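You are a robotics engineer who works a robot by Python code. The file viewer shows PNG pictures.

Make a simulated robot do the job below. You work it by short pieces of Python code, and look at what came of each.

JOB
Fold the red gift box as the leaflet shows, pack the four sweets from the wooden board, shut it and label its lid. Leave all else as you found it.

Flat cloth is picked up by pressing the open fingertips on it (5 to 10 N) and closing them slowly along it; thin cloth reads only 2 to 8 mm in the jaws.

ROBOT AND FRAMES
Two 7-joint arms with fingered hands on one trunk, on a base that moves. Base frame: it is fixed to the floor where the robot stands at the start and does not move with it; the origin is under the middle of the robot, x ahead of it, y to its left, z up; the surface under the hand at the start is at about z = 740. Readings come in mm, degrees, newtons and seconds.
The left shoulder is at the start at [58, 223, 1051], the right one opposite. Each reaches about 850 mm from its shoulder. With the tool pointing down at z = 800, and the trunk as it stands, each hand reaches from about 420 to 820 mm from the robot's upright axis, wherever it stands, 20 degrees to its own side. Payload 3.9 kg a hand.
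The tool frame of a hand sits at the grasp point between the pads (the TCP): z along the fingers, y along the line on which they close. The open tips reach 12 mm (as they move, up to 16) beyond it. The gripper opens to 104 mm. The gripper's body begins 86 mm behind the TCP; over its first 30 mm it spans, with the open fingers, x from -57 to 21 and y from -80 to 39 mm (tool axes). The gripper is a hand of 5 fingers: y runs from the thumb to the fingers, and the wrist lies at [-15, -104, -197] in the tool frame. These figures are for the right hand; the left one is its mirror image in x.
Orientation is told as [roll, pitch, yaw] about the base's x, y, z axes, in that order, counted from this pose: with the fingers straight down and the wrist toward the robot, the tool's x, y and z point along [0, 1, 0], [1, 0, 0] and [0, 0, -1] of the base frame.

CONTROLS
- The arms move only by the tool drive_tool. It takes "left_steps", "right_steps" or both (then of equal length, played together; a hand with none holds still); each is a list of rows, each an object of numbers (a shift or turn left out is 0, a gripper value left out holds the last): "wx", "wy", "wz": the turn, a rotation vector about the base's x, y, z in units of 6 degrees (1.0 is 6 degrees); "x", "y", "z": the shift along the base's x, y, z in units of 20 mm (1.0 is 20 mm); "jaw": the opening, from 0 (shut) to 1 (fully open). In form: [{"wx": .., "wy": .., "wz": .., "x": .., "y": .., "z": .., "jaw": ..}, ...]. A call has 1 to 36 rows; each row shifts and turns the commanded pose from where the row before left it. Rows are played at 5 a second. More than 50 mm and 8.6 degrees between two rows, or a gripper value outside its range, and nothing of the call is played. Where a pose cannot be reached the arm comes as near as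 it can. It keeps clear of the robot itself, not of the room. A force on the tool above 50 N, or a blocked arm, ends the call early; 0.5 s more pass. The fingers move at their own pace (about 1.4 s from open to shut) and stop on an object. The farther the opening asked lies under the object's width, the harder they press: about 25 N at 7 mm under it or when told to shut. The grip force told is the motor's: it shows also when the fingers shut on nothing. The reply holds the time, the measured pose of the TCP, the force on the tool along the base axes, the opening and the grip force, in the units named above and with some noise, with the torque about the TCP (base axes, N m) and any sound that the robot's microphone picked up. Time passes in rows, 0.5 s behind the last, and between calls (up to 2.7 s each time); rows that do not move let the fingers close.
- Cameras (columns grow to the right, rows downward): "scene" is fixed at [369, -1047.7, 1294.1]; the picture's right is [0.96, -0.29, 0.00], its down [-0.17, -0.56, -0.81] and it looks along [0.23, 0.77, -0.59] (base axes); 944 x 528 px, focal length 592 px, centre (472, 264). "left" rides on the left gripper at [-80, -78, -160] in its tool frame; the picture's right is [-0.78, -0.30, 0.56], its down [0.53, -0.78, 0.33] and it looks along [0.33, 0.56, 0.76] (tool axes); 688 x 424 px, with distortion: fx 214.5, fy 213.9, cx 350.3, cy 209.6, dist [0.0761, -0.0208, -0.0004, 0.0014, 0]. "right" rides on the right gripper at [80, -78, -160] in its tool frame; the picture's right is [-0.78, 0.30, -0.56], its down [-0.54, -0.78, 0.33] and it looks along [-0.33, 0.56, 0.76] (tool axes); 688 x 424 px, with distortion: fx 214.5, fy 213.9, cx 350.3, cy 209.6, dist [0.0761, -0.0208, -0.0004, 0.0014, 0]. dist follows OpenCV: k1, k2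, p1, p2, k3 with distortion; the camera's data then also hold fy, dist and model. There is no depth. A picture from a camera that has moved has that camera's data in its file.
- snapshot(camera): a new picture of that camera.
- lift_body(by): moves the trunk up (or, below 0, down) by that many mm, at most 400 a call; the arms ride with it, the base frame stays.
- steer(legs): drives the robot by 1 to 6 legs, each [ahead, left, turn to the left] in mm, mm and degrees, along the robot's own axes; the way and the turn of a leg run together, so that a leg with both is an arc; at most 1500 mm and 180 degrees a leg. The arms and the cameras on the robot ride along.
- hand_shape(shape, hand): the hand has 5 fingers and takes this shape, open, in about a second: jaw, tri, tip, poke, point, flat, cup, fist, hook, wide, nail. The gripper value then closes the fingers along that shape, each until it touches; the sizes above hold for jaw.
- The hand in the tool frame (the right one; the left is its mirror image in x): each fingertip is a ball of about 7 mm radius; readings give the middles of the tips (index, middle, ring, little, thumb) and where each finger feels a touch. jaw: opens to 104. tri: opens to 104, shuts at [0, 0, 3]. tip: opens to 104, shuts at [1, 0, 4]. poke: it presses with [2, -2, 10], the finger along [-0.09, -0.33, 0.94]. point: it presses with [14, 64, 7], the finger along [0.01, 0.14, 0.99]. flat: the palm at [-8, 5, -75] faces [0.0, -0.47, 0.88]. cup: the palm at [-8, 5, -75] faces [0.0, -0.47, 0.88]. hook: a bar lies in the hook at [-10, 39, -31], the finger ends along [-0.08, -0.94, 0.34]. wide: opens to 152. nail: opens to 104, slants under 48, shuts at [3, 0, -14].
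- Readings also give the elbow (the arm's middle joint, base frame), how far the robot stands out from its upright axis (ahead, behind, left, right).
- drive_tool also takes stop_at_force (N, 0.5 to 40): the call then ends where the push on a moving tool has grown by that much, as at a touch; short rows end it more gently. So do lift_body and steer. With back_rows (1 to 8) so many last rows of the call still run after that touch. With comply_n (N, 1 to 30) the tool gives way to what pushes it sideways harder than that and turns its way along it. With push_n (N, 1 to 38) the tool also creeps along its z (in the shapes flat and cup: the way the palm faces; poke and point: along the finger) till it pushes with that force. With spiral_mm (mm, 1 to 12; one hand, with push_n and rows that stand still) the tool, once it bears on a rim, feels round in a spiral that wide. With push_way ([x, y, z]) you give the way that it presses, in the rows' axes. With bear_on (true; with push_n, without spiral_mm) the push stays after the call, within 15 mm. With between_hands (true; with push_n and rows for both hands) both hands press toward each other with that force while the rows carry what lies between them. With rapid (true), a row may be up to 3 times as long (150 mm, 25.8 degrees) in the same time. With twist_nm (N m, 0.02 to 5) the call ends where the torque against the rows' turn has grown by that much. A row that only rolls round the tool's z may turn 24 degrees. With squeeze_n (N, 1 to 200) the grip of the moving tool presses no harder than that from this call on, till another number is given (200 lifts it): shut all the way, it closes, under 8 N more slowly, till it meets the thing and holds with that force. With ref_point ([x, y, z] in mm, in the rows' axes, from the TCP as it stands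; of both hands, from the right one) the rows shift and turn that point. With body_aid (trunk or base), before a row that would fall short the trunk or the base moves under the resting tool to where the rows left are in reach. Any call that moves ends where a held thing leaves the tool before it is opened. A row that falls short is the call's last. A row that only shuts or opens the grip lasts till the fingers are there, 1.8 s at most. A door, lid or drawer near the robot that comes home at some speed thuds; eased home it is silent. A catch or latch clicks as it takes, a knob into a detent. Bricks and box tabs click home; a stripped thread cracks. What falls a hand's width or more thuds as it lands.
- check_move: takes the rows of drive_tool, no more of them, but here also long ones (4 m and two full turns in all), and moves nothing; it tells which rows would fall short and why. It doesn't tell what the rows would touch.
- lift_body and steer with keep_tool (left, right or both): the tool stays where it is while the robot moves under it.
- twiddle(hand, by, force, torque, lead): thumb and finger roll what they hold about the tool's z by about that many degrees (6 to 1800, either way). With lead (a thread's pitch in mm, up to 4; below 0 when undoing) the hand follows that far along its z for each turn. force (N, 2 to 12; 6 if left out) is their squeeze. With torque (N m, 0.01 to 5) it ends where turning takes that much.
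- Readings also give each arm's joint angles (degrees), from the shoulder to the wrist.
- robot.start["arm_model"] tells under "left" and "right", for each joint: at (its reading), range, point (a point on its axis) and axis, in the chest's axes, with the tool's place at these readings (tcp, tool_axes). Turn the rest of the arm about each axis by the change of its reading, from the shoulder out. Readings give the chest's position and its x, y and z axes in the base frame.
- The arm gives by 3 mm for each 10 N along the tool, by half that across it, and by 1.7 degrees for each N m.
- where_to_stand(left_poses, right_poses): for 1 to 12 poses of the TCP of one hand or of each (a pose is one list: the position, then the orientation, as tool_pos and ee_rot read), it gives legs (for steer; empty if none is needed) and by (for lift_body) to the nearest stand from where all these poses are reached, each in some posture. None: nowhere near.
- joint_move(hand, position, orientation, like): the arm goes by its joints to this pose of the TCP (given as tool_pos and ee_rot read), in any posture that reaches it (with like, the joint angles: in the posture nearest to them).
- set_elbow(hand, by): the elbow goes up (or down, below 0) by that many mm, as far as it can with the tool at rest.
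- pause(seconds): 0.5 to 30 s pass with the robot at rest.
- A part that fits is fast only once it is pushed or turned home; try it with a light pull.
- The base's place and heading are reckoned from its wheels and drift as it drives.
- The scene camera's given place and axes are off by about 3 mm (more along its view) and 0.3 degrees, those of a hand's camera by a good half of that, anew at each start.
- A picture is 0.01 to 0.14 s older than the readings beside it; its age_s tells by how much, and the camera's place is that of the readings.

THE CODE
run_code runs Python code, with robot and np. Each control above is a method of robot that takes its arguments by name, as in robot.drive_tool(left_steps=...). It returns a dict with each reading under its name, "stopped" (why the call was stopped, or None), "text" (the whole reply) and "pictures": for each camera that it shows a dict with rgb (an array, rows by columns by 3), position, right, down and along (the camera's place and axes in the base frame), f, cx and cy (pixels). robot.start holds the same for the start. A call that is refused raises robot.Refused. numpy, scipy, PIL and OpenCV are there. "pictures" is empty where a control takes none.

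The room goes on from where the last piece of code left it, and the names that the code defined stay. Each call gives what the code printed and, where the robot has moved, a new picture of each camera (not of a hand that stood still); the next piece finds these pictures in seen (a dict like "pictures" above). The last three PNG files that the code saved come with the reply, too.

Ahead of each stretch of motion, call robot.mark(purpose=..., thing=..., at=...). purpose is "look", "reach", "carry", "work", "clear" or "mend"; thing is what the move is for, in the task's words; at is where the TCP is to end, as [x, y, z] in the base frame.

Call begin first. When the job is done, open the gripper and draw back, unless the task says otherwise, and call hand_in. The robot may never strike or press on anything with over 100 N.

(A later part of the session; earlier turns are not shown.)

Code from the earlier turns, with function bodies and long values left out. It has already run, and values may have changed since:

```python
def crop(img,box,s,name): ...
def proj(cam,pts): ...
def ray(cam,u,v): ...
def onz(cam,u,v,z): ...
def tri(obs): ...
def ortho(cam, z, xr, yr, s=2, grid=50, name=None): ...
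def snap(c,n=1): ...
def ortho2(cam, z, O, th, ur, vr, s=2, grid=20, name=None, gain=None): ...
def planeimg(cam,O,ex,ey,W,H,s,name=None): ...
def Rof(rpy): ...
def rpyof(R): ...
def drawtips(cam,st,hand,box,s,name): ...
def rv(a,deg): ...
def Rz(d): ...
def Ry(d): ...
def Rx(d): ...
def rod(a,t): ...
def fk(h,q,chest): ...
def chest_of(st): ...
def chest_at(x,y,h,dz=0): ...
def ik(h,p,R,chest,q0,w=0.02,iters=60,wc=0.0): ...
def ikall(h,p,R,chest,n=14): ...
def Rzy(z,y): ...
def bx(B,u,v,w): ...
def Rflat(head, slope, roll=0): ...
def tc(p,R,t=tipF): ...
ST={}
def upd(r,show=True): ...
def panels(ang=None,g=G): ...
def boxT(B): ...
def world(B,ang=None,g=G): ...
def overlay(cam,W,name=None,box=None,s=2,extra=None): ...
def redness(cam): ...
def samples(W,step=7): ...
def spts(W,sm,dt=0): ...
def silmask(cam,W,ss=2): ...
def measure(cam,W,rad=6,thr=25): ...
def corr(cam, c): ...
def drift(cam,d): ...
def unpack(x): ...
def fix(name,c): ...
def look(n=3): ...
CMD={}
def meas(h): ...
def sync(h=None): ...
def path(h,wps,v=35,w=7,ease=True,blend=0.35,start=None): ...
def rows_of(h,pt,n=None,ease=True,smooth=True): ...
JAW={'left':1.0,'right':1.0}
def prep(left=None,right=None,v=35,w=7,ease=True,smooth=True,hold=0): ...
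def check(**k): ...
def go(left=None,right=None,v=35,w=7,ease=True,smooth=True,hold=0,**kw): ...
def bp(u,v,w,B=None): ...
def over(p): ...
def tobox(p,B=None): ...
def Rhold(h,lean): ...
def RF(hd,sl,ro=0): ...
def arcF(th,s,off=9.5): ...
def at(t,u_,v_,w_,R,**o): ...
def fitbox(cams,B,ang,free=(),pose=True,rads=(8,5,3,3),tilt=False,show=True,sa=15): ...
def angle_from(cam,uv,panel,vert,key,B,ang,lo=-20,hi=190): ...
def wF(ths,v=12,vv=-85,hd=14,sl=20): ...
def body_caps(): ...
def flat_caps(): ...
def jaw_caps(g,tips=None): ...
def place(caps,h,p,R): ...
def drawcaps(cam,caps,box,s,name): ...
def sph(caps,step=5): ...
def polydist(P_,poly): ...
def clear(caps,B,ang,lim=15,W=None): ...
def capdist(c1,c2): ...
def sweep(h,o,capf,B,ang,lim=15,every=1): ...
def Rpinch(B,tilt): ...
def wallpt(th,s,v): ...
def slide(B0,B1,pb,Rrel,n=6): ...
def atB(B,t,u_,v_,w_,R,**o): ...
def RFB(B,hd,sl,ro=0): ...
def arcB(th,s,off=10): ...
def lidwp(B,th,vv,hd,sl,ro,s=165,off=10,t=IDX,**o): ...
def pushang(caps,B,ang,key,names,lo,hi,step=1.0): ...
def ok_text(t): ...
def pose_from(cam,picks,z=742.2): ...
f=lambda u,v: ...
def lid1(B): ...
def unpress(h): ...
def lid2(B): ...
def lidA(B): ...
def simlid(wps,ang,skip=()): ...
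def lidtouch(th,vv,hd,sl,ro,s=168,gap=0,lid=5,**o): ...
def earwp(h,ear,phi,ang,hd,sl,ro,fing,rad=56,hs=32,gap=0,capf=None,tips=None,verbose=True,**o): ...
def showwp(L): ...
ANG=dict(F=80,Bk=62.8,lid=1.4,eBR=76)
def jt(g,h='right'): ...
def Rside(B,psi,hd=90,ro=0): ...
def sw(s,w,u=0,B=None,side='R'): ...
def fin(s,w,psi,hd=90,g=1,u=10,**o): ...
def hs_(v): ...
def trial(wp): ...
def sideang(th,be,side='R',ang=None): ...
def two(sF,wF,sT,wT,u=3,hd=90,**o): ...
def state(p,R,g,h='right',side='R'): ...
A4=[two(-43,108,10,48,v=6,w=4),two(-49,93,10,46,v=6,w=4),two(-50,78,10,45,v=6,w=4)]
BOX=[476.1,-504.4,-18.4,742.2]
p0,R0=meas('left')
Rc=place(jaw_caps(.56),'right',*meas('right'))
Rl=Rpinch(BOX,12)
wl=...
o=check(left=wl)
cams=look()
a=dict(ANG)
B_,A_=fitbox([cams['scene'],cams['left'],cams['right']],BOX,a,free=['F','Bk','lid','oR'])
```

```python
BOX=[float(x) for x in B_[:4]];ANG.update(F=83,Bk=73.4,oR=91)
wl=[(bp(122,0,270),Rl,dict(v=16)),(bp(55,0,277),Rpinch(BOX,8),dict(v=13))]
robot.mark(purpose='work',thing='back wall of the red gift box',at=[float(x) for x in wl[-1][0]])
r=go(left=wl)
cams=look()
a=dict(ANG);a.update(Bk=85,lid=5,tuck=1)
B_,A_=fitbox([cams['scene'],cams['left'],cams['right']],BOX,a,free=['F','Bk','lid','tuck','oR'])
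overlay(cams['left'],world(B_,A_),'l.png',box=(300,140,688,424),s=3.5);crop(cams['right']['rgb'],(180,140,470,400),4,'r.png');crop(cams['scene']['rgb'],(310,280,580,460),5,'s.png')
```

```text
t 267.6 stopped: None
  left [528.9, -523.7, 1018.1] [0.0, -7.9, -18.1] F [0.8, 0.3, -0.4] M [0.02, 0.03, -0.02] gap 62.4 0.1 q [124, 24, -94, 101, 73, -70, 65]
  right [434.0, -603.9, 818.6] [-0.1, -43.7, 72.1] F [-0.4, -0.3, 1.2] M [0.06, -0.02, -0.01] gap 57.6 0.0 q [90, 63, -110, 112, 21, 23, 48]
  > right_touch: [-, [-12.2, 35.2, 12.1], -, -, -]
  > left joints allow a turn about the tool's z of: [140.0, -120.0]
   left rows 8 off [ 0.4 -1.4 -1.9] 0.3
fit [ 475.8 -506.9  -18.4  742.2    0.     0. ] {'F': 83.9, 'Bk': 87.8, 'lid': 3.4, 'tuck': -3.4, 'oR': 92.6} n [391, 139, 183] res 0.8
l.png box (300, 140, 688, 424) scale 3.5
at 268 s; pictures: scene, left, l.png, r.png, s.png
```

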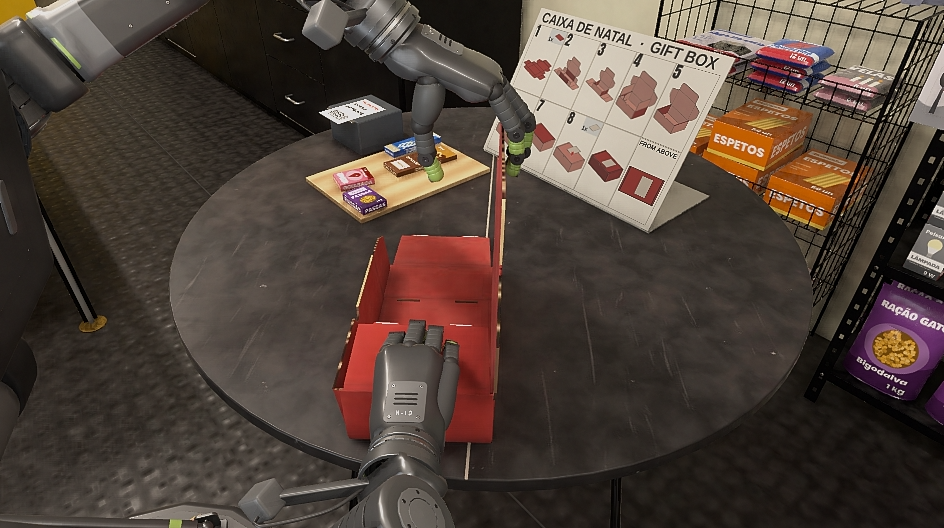

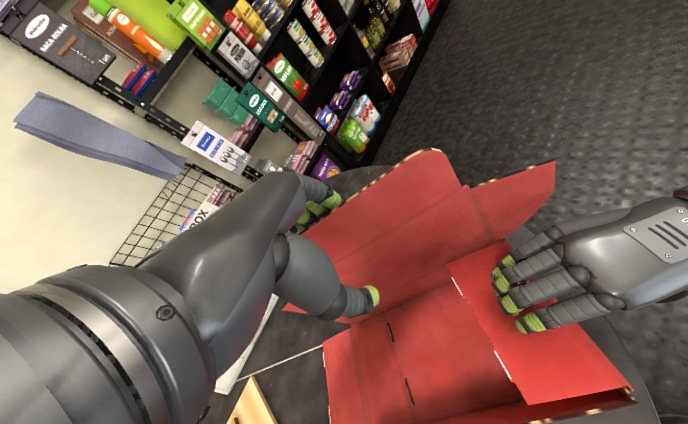

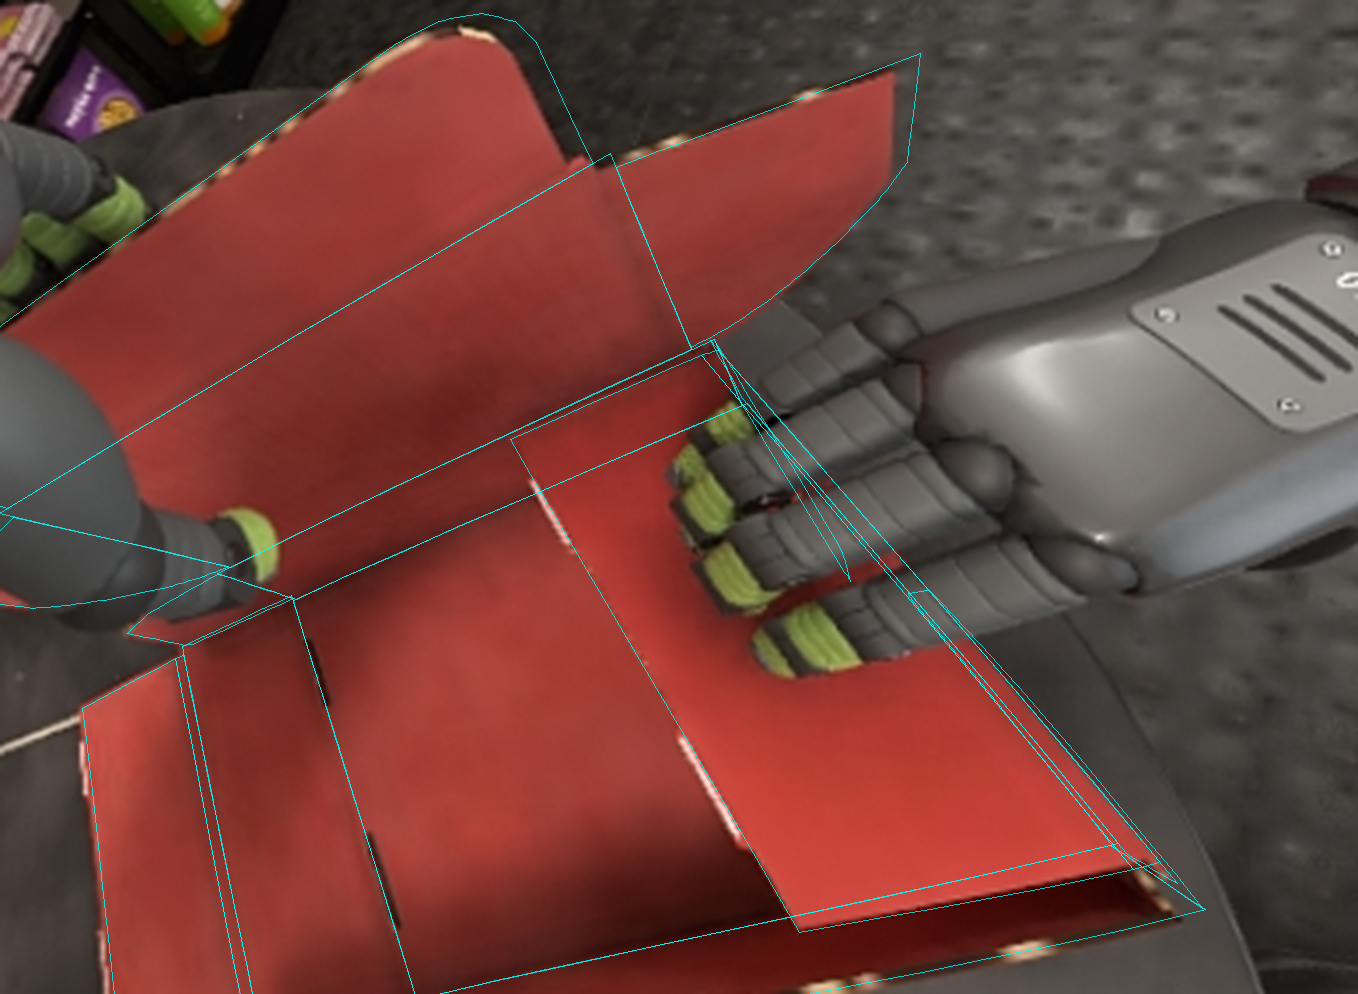

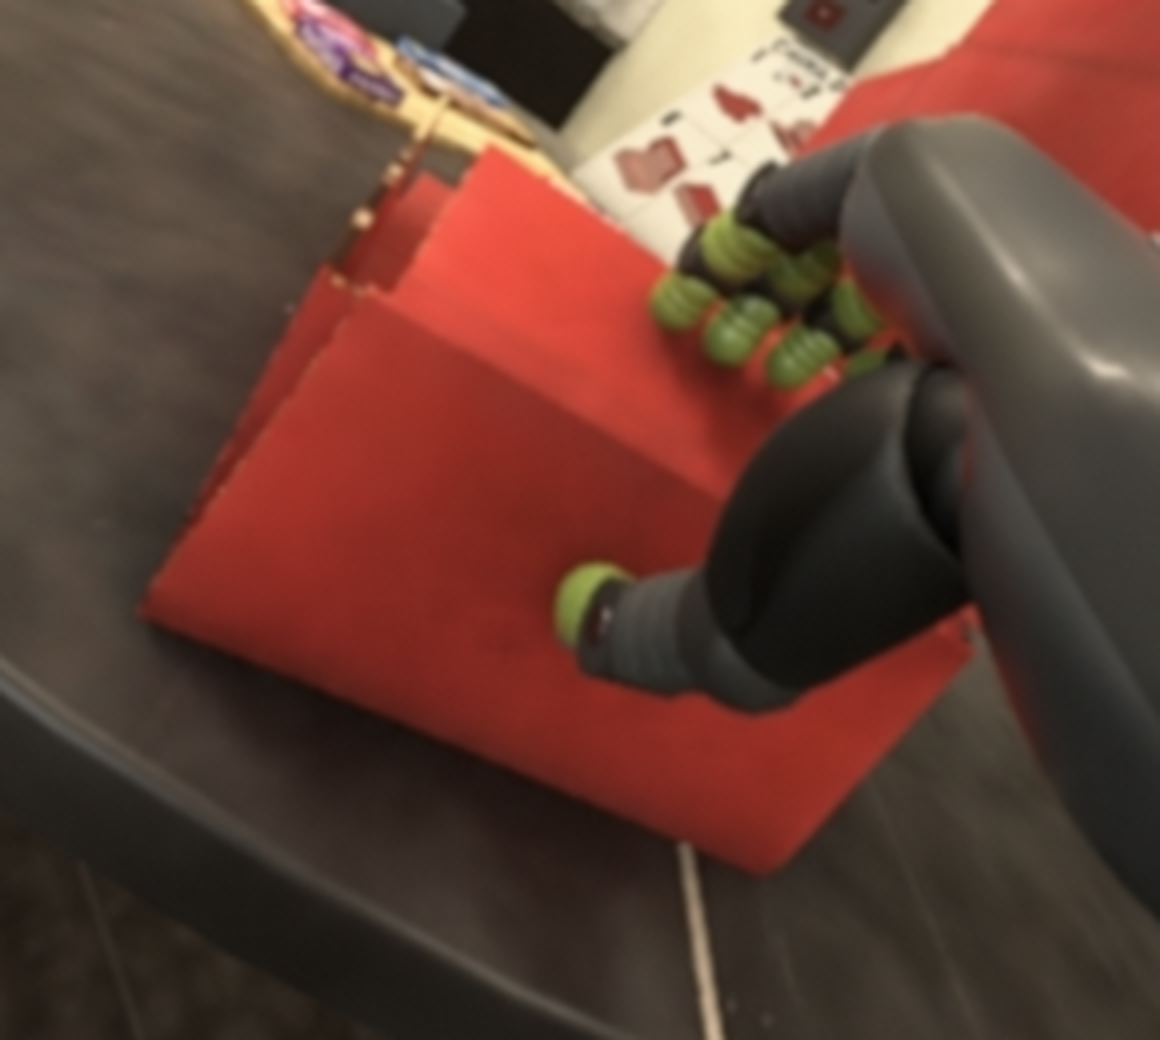

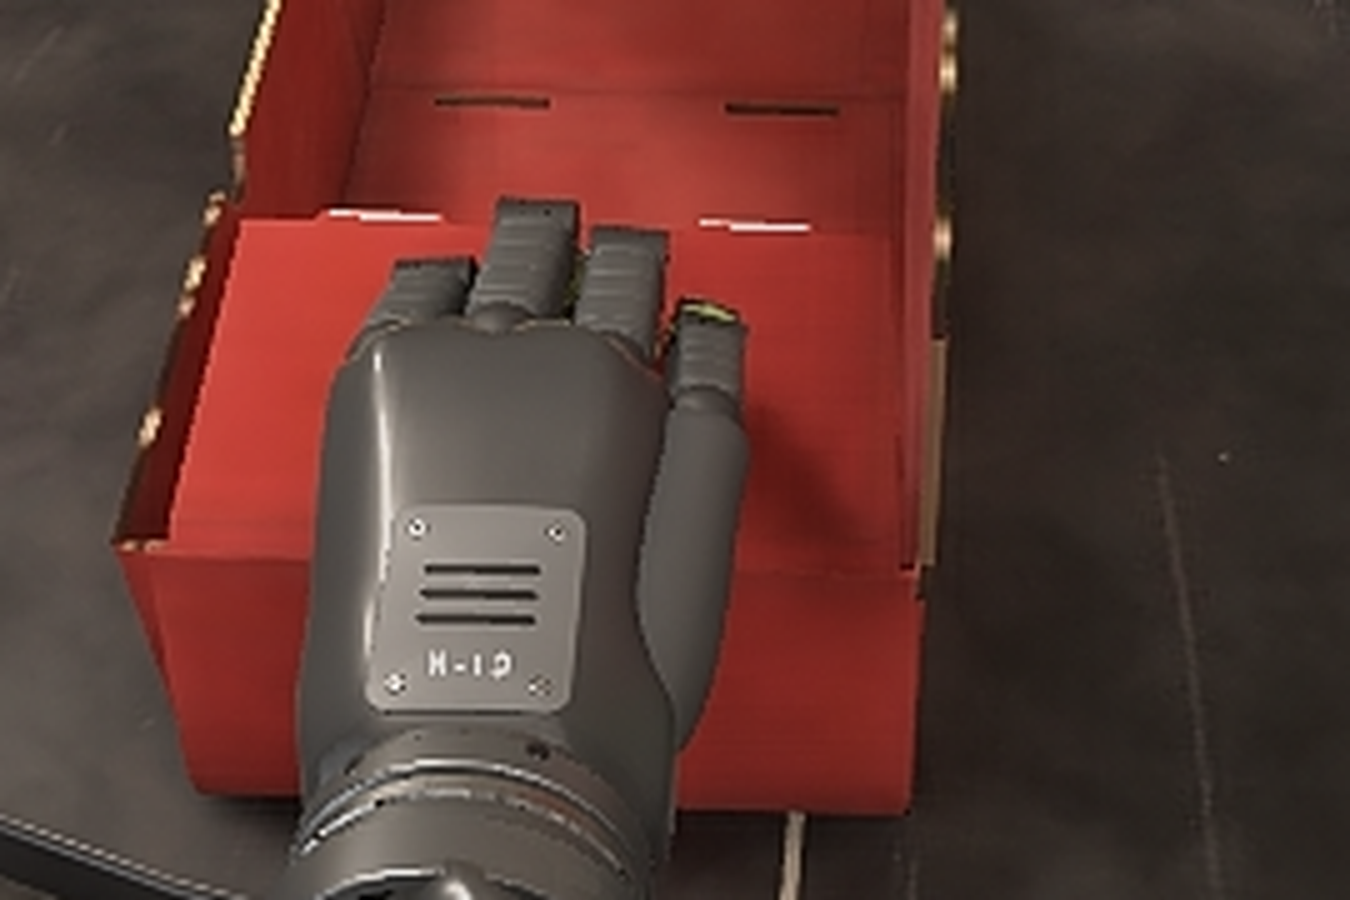

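```python
BOX=[476.3,-504.3,-18.4,742.2];ANG.update(F=83.5,Bk=87.8,lid=2,oR=90.5)
sync('right');JAW['right']=57.6/104
A5=[two(-51,79,9.5,45,v=7,w=4.5),two(-49,63,9.5,44,v=7,w=4.5),two(-42,49,9.5,42,v=7,w=4.5),two(-31,40,9.5,39,v=6,w=4.5)]
print(trial(A5))
robot.mark(purpose='work',thing='right inner wall of the red gift box',at=[float(x) for x in A5[-1][0]])
r=go(right=A5,stop_at_force=9)
print(ST['right_fingertips'])
cams=look()
crop(cams['left']['rgb'],(380,200,688,424),4.5,'l.png');crop(cams['right']['rgb'],(180,140,470,400),4,'r.png');crop(cams['scene']['rgb'],(310,280,580,460),5,'s.png')
```

```text
every row is in reach
t 270.5 stopped: None
  left [528.7, -524.0, 1017.7] [0.1, -7.8, -18.2] F [-0.1, 0.3, -0.6] M [0.01, 0.0, 0.01] gap 62.4 0.2 q [124, 24, -94, 101, 74, -70, 66]
  right [434.2, -609.7, 786.0] [-0.1, -3.3, 71.4] F [1.0, -0.9, 1.7] M [0.04, -0.01, -0.01] gap 30.1 7.4 q [130, 34, -146, 114, -36, 10, 132]
  > right_touch: [[6.5, 15.9, 6.1], [-11.2, 16.1, 5.7], -, -, [-0.1, -13.4, 2.4]]
  > right joints allow a turn about the tool's z of: [0.0, -140.0]
   right rows 11 off [ 0.8 -1.8  0.1] 0.3
[[5.5, 20.9, 2.9], [-11.4, 21.4, 3.1], [-28.2, 24.1, -0.3], [-43.2, 19.6, -11.8], [0.3, -19.4, 1.8]]
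at 271 s; pictures: scene, right, l.png, r.png, s.png
```

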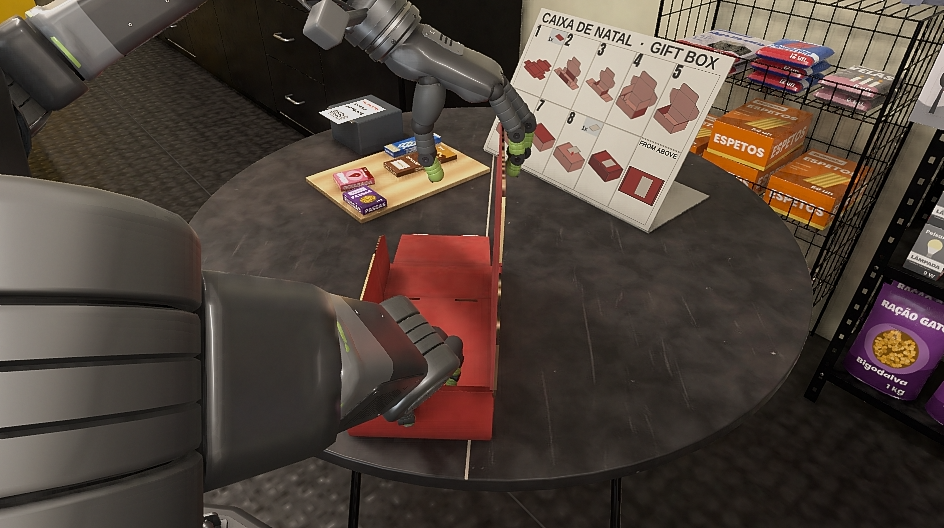

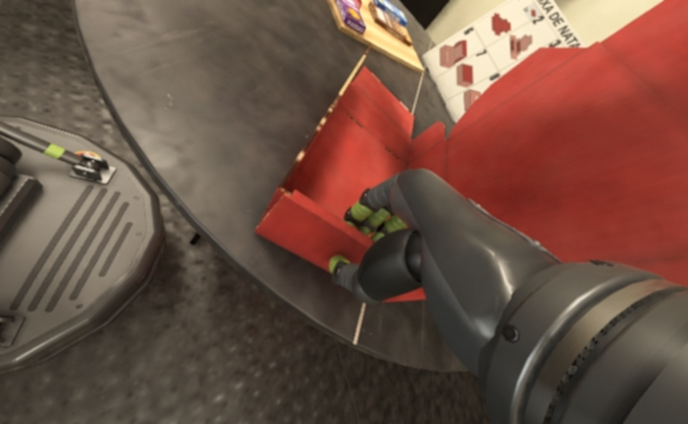

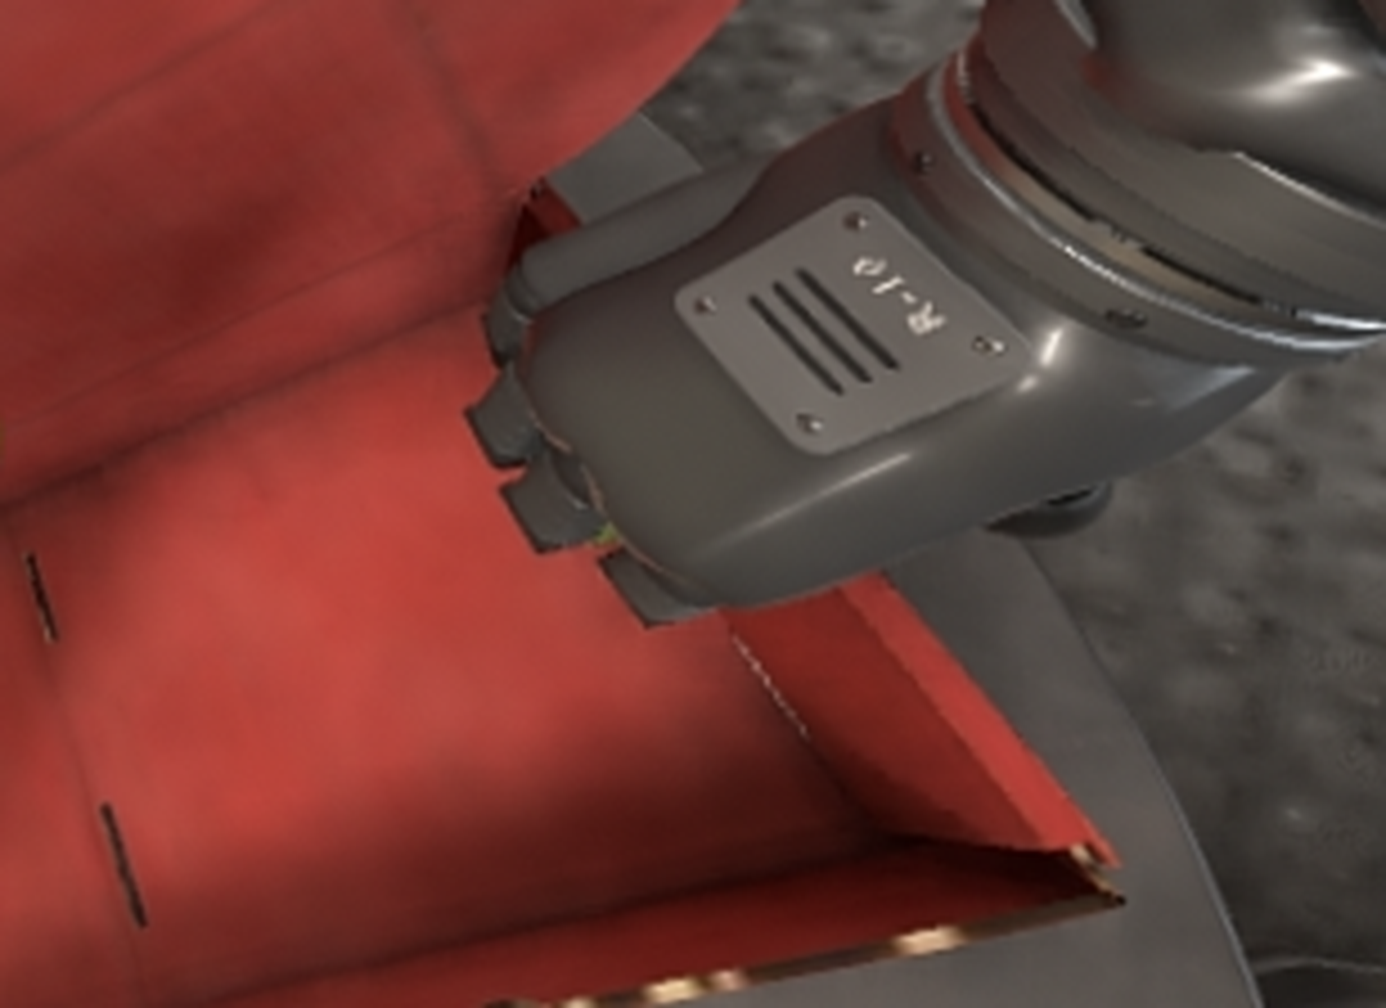

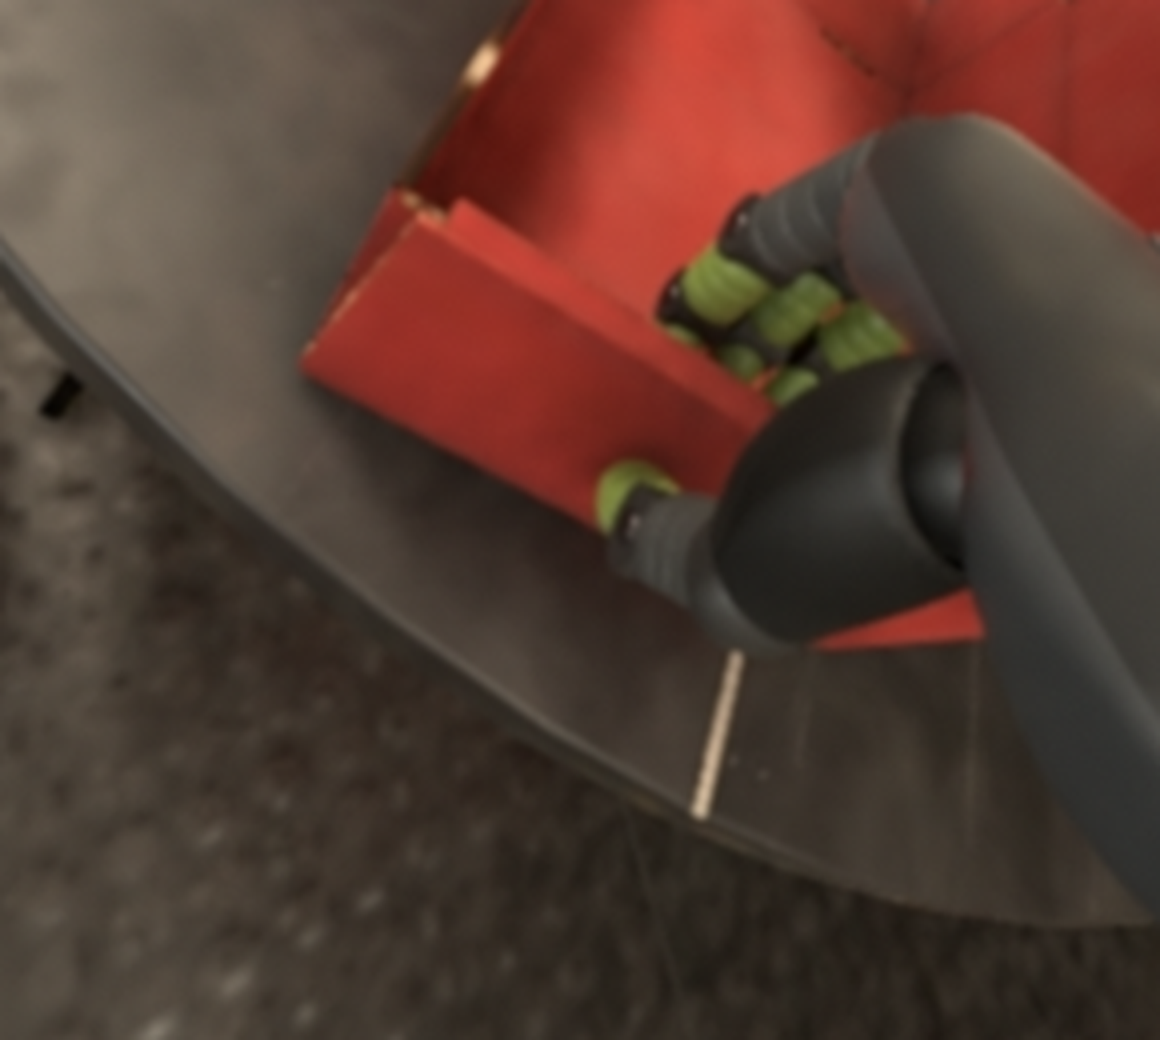

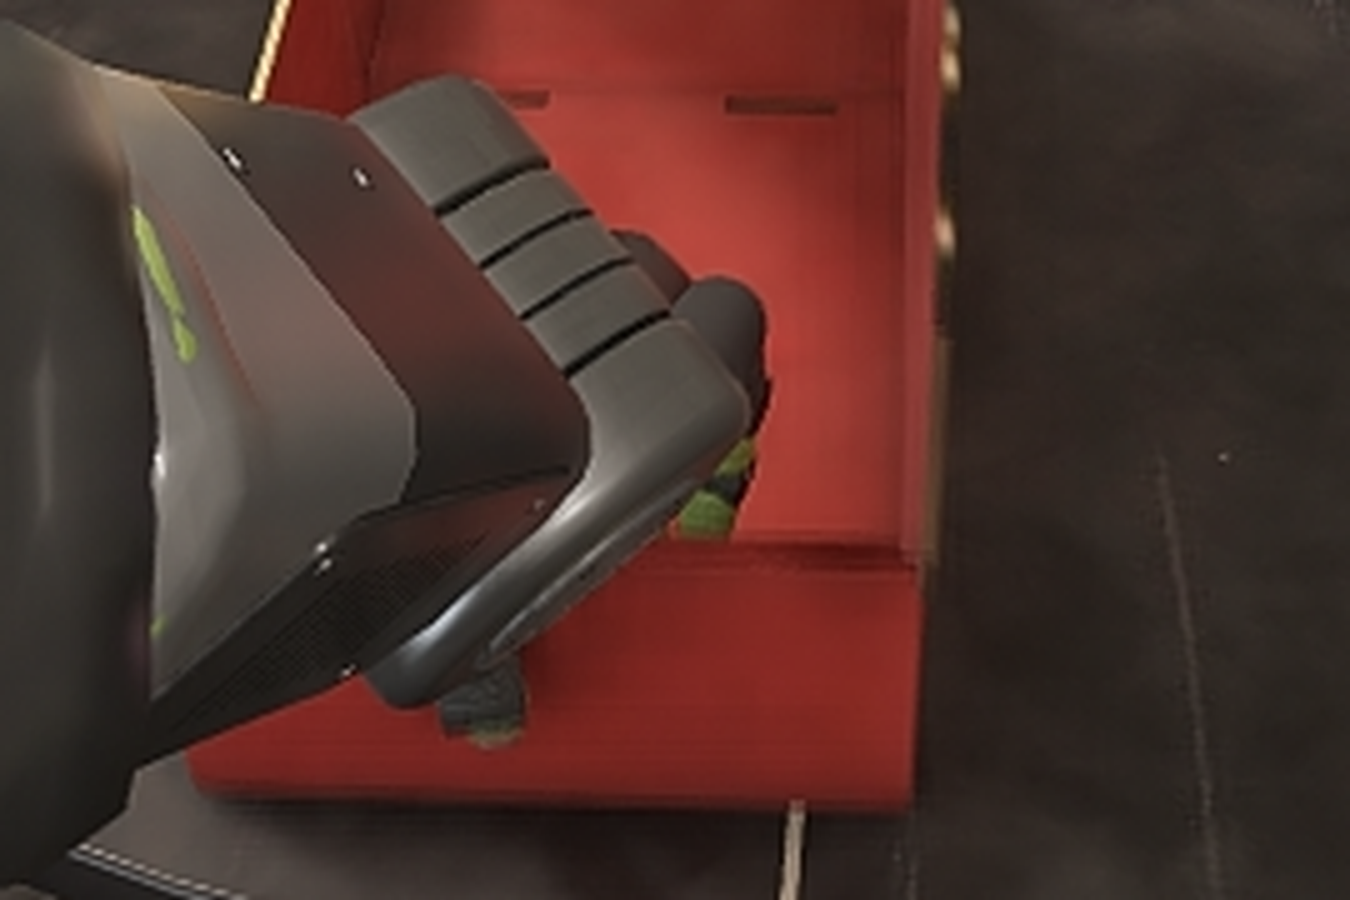

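```python
sync('right');JAW['right']=A5[-1][2]['jaw'];print(JAW)
p,R,o_=two(-15.5,36,9,36)
A6=[(p,R,dict(n=4,jaw=0.07)),(p+np.array([0,0,-2]),R,dict(n=1.5,jaw=0))]
print(trial(A6))
r=go(right=A6,hold=2,ease=False)
print(ST['right_fingertips']);print(r['text'])
cams=look()
crop(cams['left']['rgb'],(380,200,688,424),4.5,'l.png');crop(cams['right']['rgb'],(180,140,470,400),4,'r.png');crop(cams['scene']['rgb'],(310,280,580,460),5,'s.png')
```

```text
{'left': 0.6, 'right': 0.24531099805682016}
every row is in reach
t 272.8 stopped: None
  left [529.0, -523.2, 1017.8] [0.1, -7.8, -18.2] F [-0.2, -0.1, 0.6] M [-0.02, 0.0, -0.02] gap 62.4 0.1 q [124, 24, -94, 100, 74, -70, 65]
  right [430.8, -611.1, 784.7] [-0.1, -2.7, 72.0] F [-0.1, 3.5, 8.7] M [0.13, -0.05, 0.05] gap 18.0 25.0 q [130, 34, -147, 114, -37, 10, 131]
  > left_mean force: [0.22, 0.02, 0.11]
  > right_mean force: [-0.02, 2.8, 8.07]
  > right_touch: [[7.0, 12.8, 4.6], [-11.4, 13.6, 5.5], [-27.6, 12.6, 1.3], [-42.0, 8.4, -11.2], [0.7, -8.2, 2.3]]
  > right joints allow a turn about the tool's z of: [0.0, -140.0]
   right rows 8 off [-0.3  3.9  4.2] 0.4
[[6.6, 16.7, 4.4], [-10.6, 17.6, 4.0], [-28.5, 16.6, 0.6], [-42.0, 13.8, -13.9], [1.3, -12.5, 2.0]]
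time: 272.8
left_tool_pos: [529.0, -523.2, 1017.8]
left_ee_rot: [0.1, -7.8, -18.2]
left_wrist_force: [-0.2, -0.1, 0.6]
left_mean force: [0.22, 0.02, 0.11]
left_moment: [-0.02, 0.0, -0.02]
left_finger_gap: 62.4
left_finger_force: 0.1
left_shape: jaw
left_fingertips: [[-6.5, 37.6, 3.2], [10.7, 38.1, 4.0], [27.0, 39.6, 0.0], [42.4, 41.5, -12.5], [0.5, -38.6, 2.9]]
left_joint angles: [124.3, 23.5, -94.2, 100.5, 73.7, -69.7, 65.4]
left_elbow: [324.5, -176.3, 1183.1]
right_tool_pos: [430.8, -611.1, 784.7]
right_ee_rot: [-0.1, -2.7, 72.0]
right_wrist_force: [-0.1, 3.5, 8.7]
right_mean force: [-0.02, 2.8, 8.07]
right_moment: [0.13, -0.05, 0.05]
right_finger_gap: 18.0
right_finger_force: 25.0
right_shape: jaw
right_fingertips: [[6.6, 16.7, 4.4], [-10.6, 17.6, 4.0], [-28.5, 16.6, 0.6], [-42.0, 13.8, -13.9], [1.3, -12.5, 2.0]]
right_touch: [[7.0, 12.8, 4.6], [-11.4, 13.6, 5.5], [-27.6, 12.6, 1.3], [-42.0, 8.4, -11.2], [0.7, -8.2, 2.3]]
right_joint angles: [130.1, 34.4, -146.6, 113.9, -36.7, 10.2, 131.3]
right_elbow: [286.0, -913.2, 1179.8]
right joints allow a turn about the tool's z of: [0.0, -140.0]
trunk travel left (down, up): [-175.0, 216.0]
robot x, y, heading: [-17.1, -513.3, -0.4]
stands out: [613.0, 423.0, 395.0, 477.0]
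chest position: [2.8, -512.5, 1059.2]
chest axes: [[0.9865, -0.0044, -0.1634], [0.0045, 1.0, 0.0], [0.1634, -0.0008, 0.9866]]
at 273 s; pictures: scene, right, l.png, r.png, s.png
```

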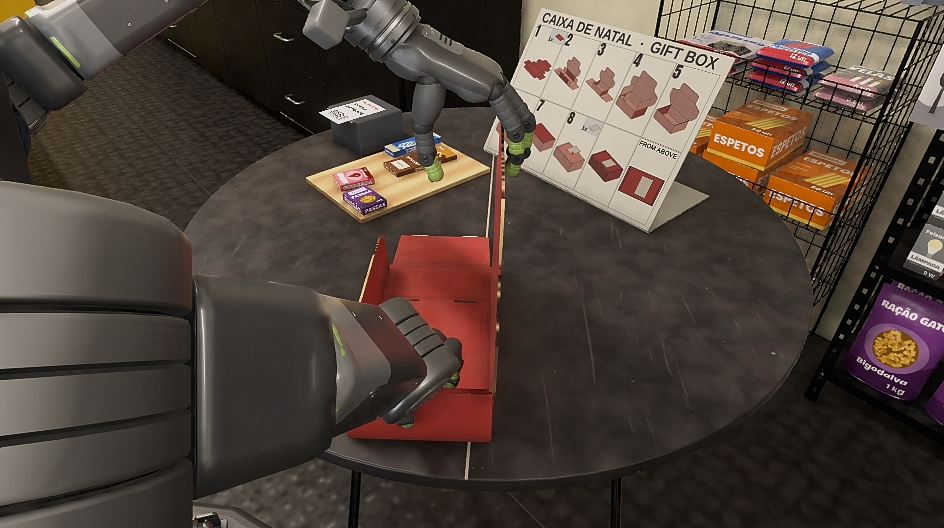

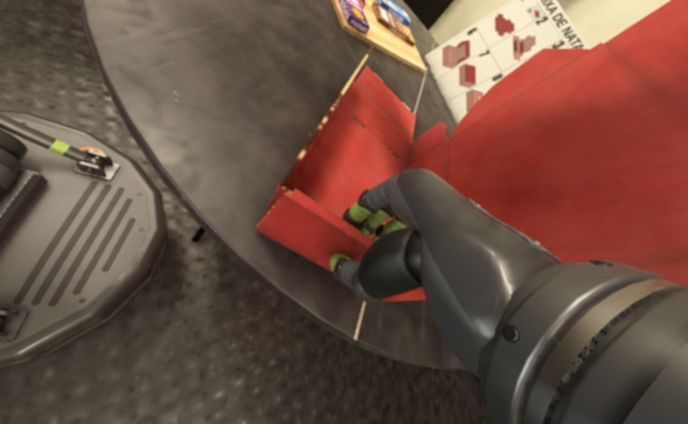

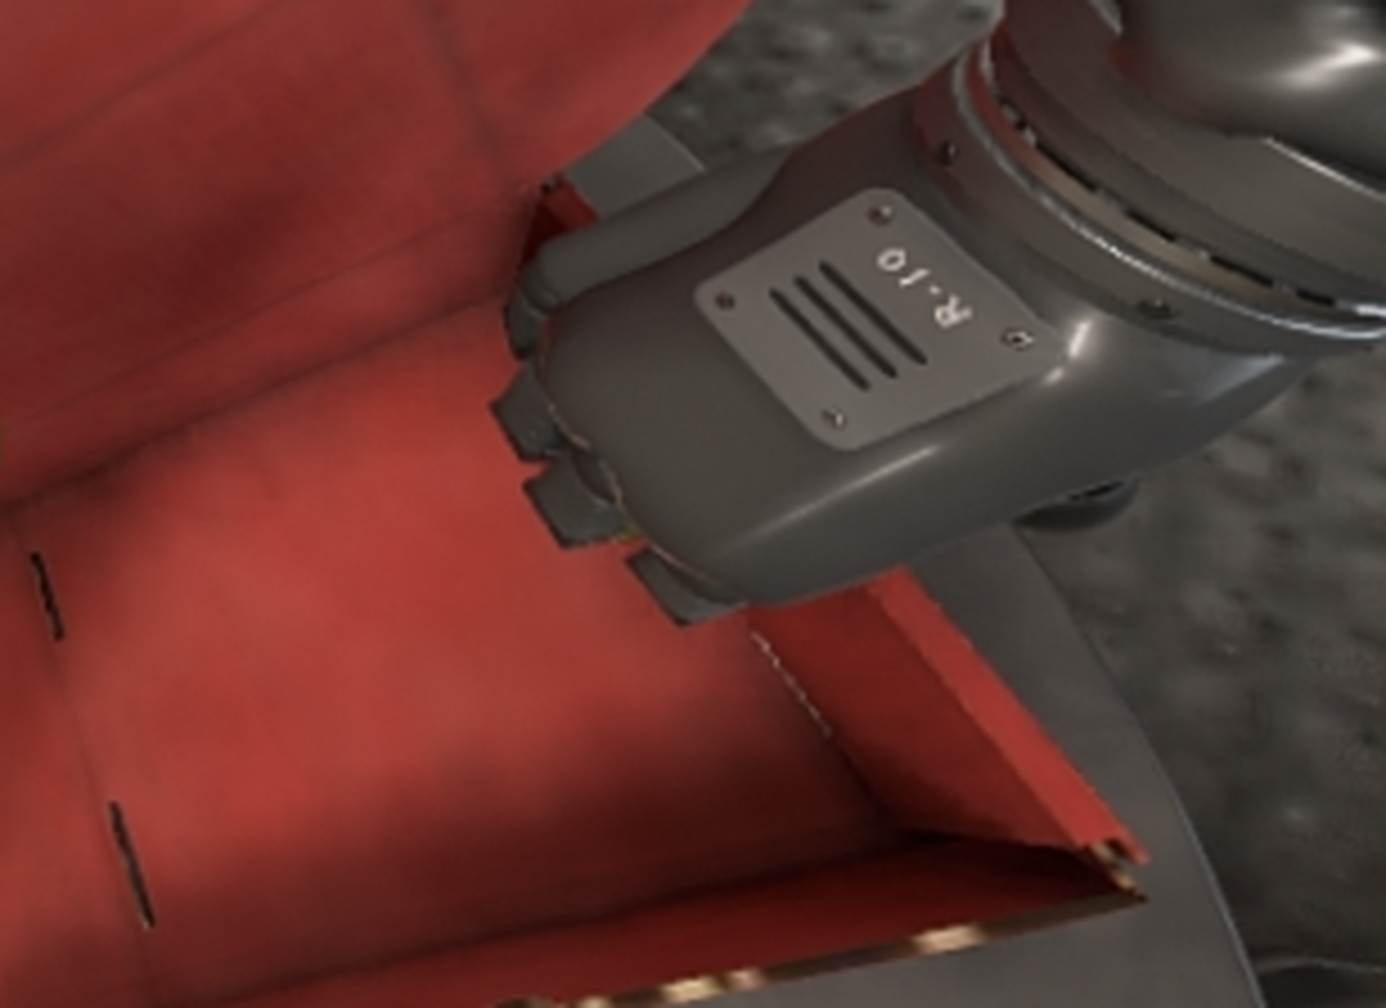

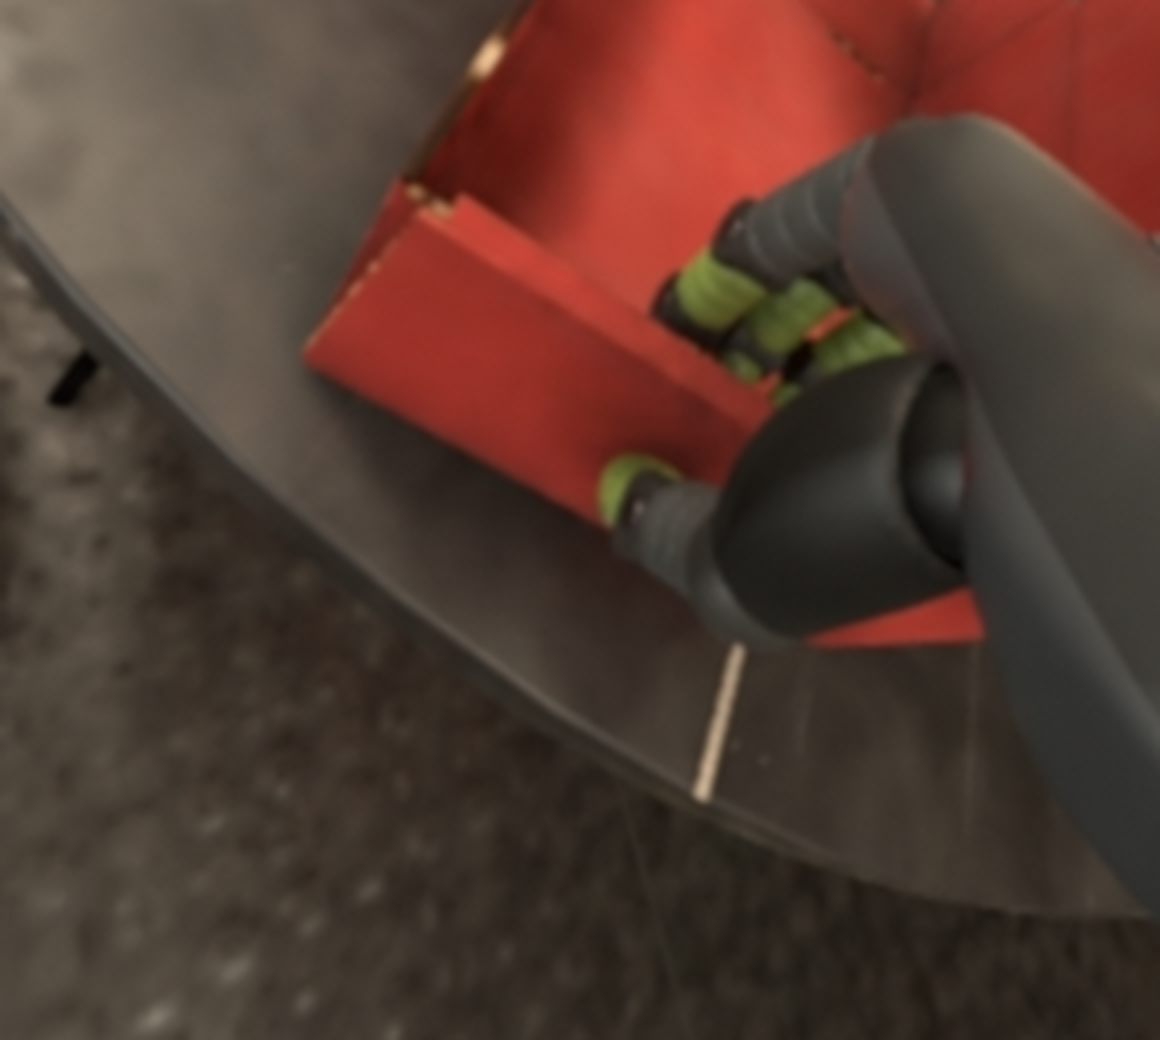

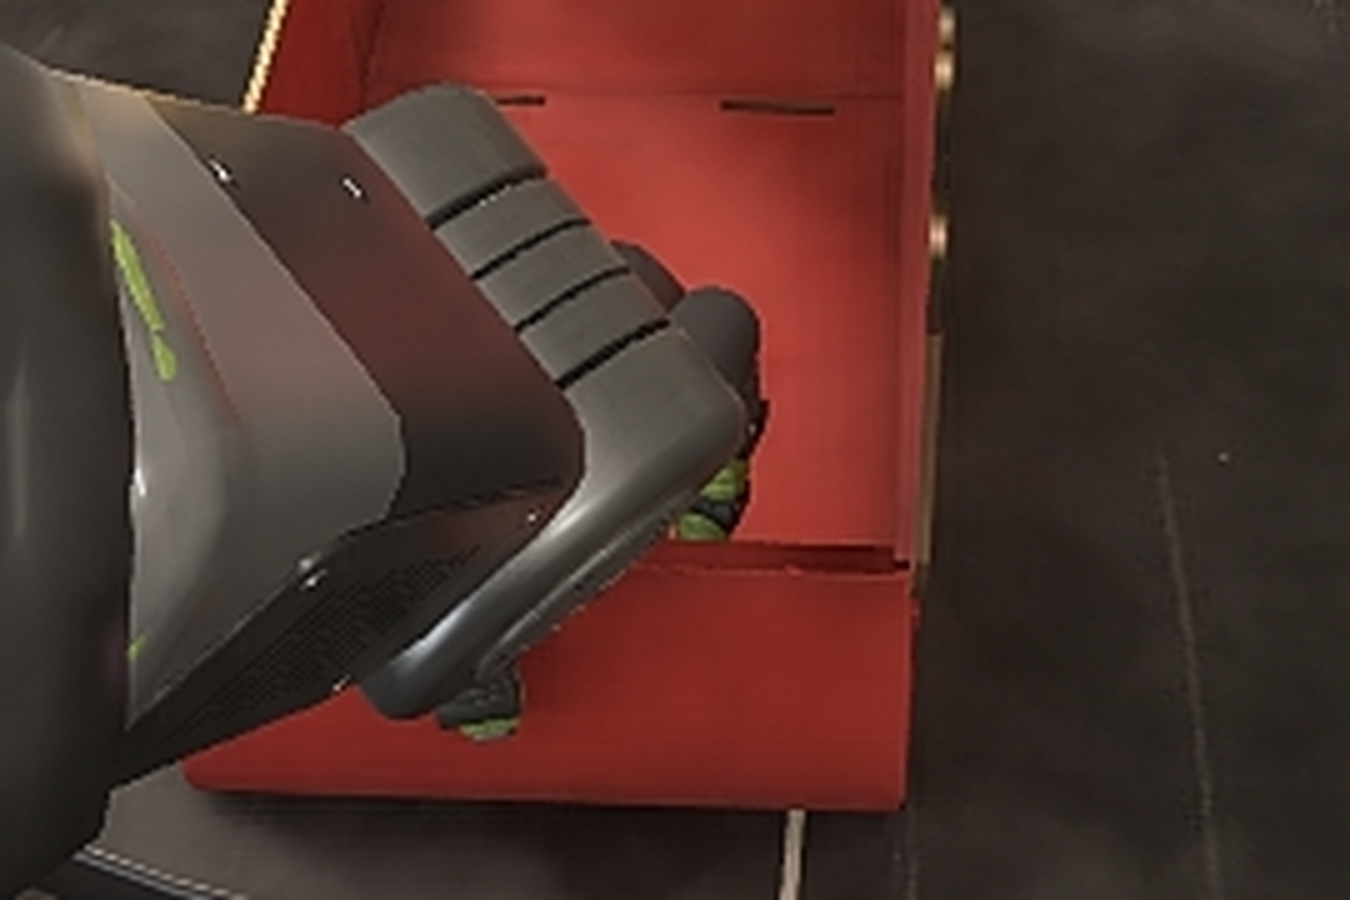

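```python
cams=look(6)
a=dict(ANG);a.update(oR=90,sR=100,iR=65,eFR=90,eBR=90)
W=world([475.3,-505,-18.4,742.2],a);W={k:W[k] for k in('oR','sR','iR','floor','F')}
crop(cams['left']['rgb'],(520,310,660,424),10,'l.png');overlay(cams['left'],W,'l2.png',box=(520,310,660,424),s=10);crop(cams['right']['rgb'],(245,170,365,280),10,'r.png')
```

```text
l2.png box (520, 310, 660, 424) scale 10
at 273 s; pictures: l.png, l2.png, r.png
```

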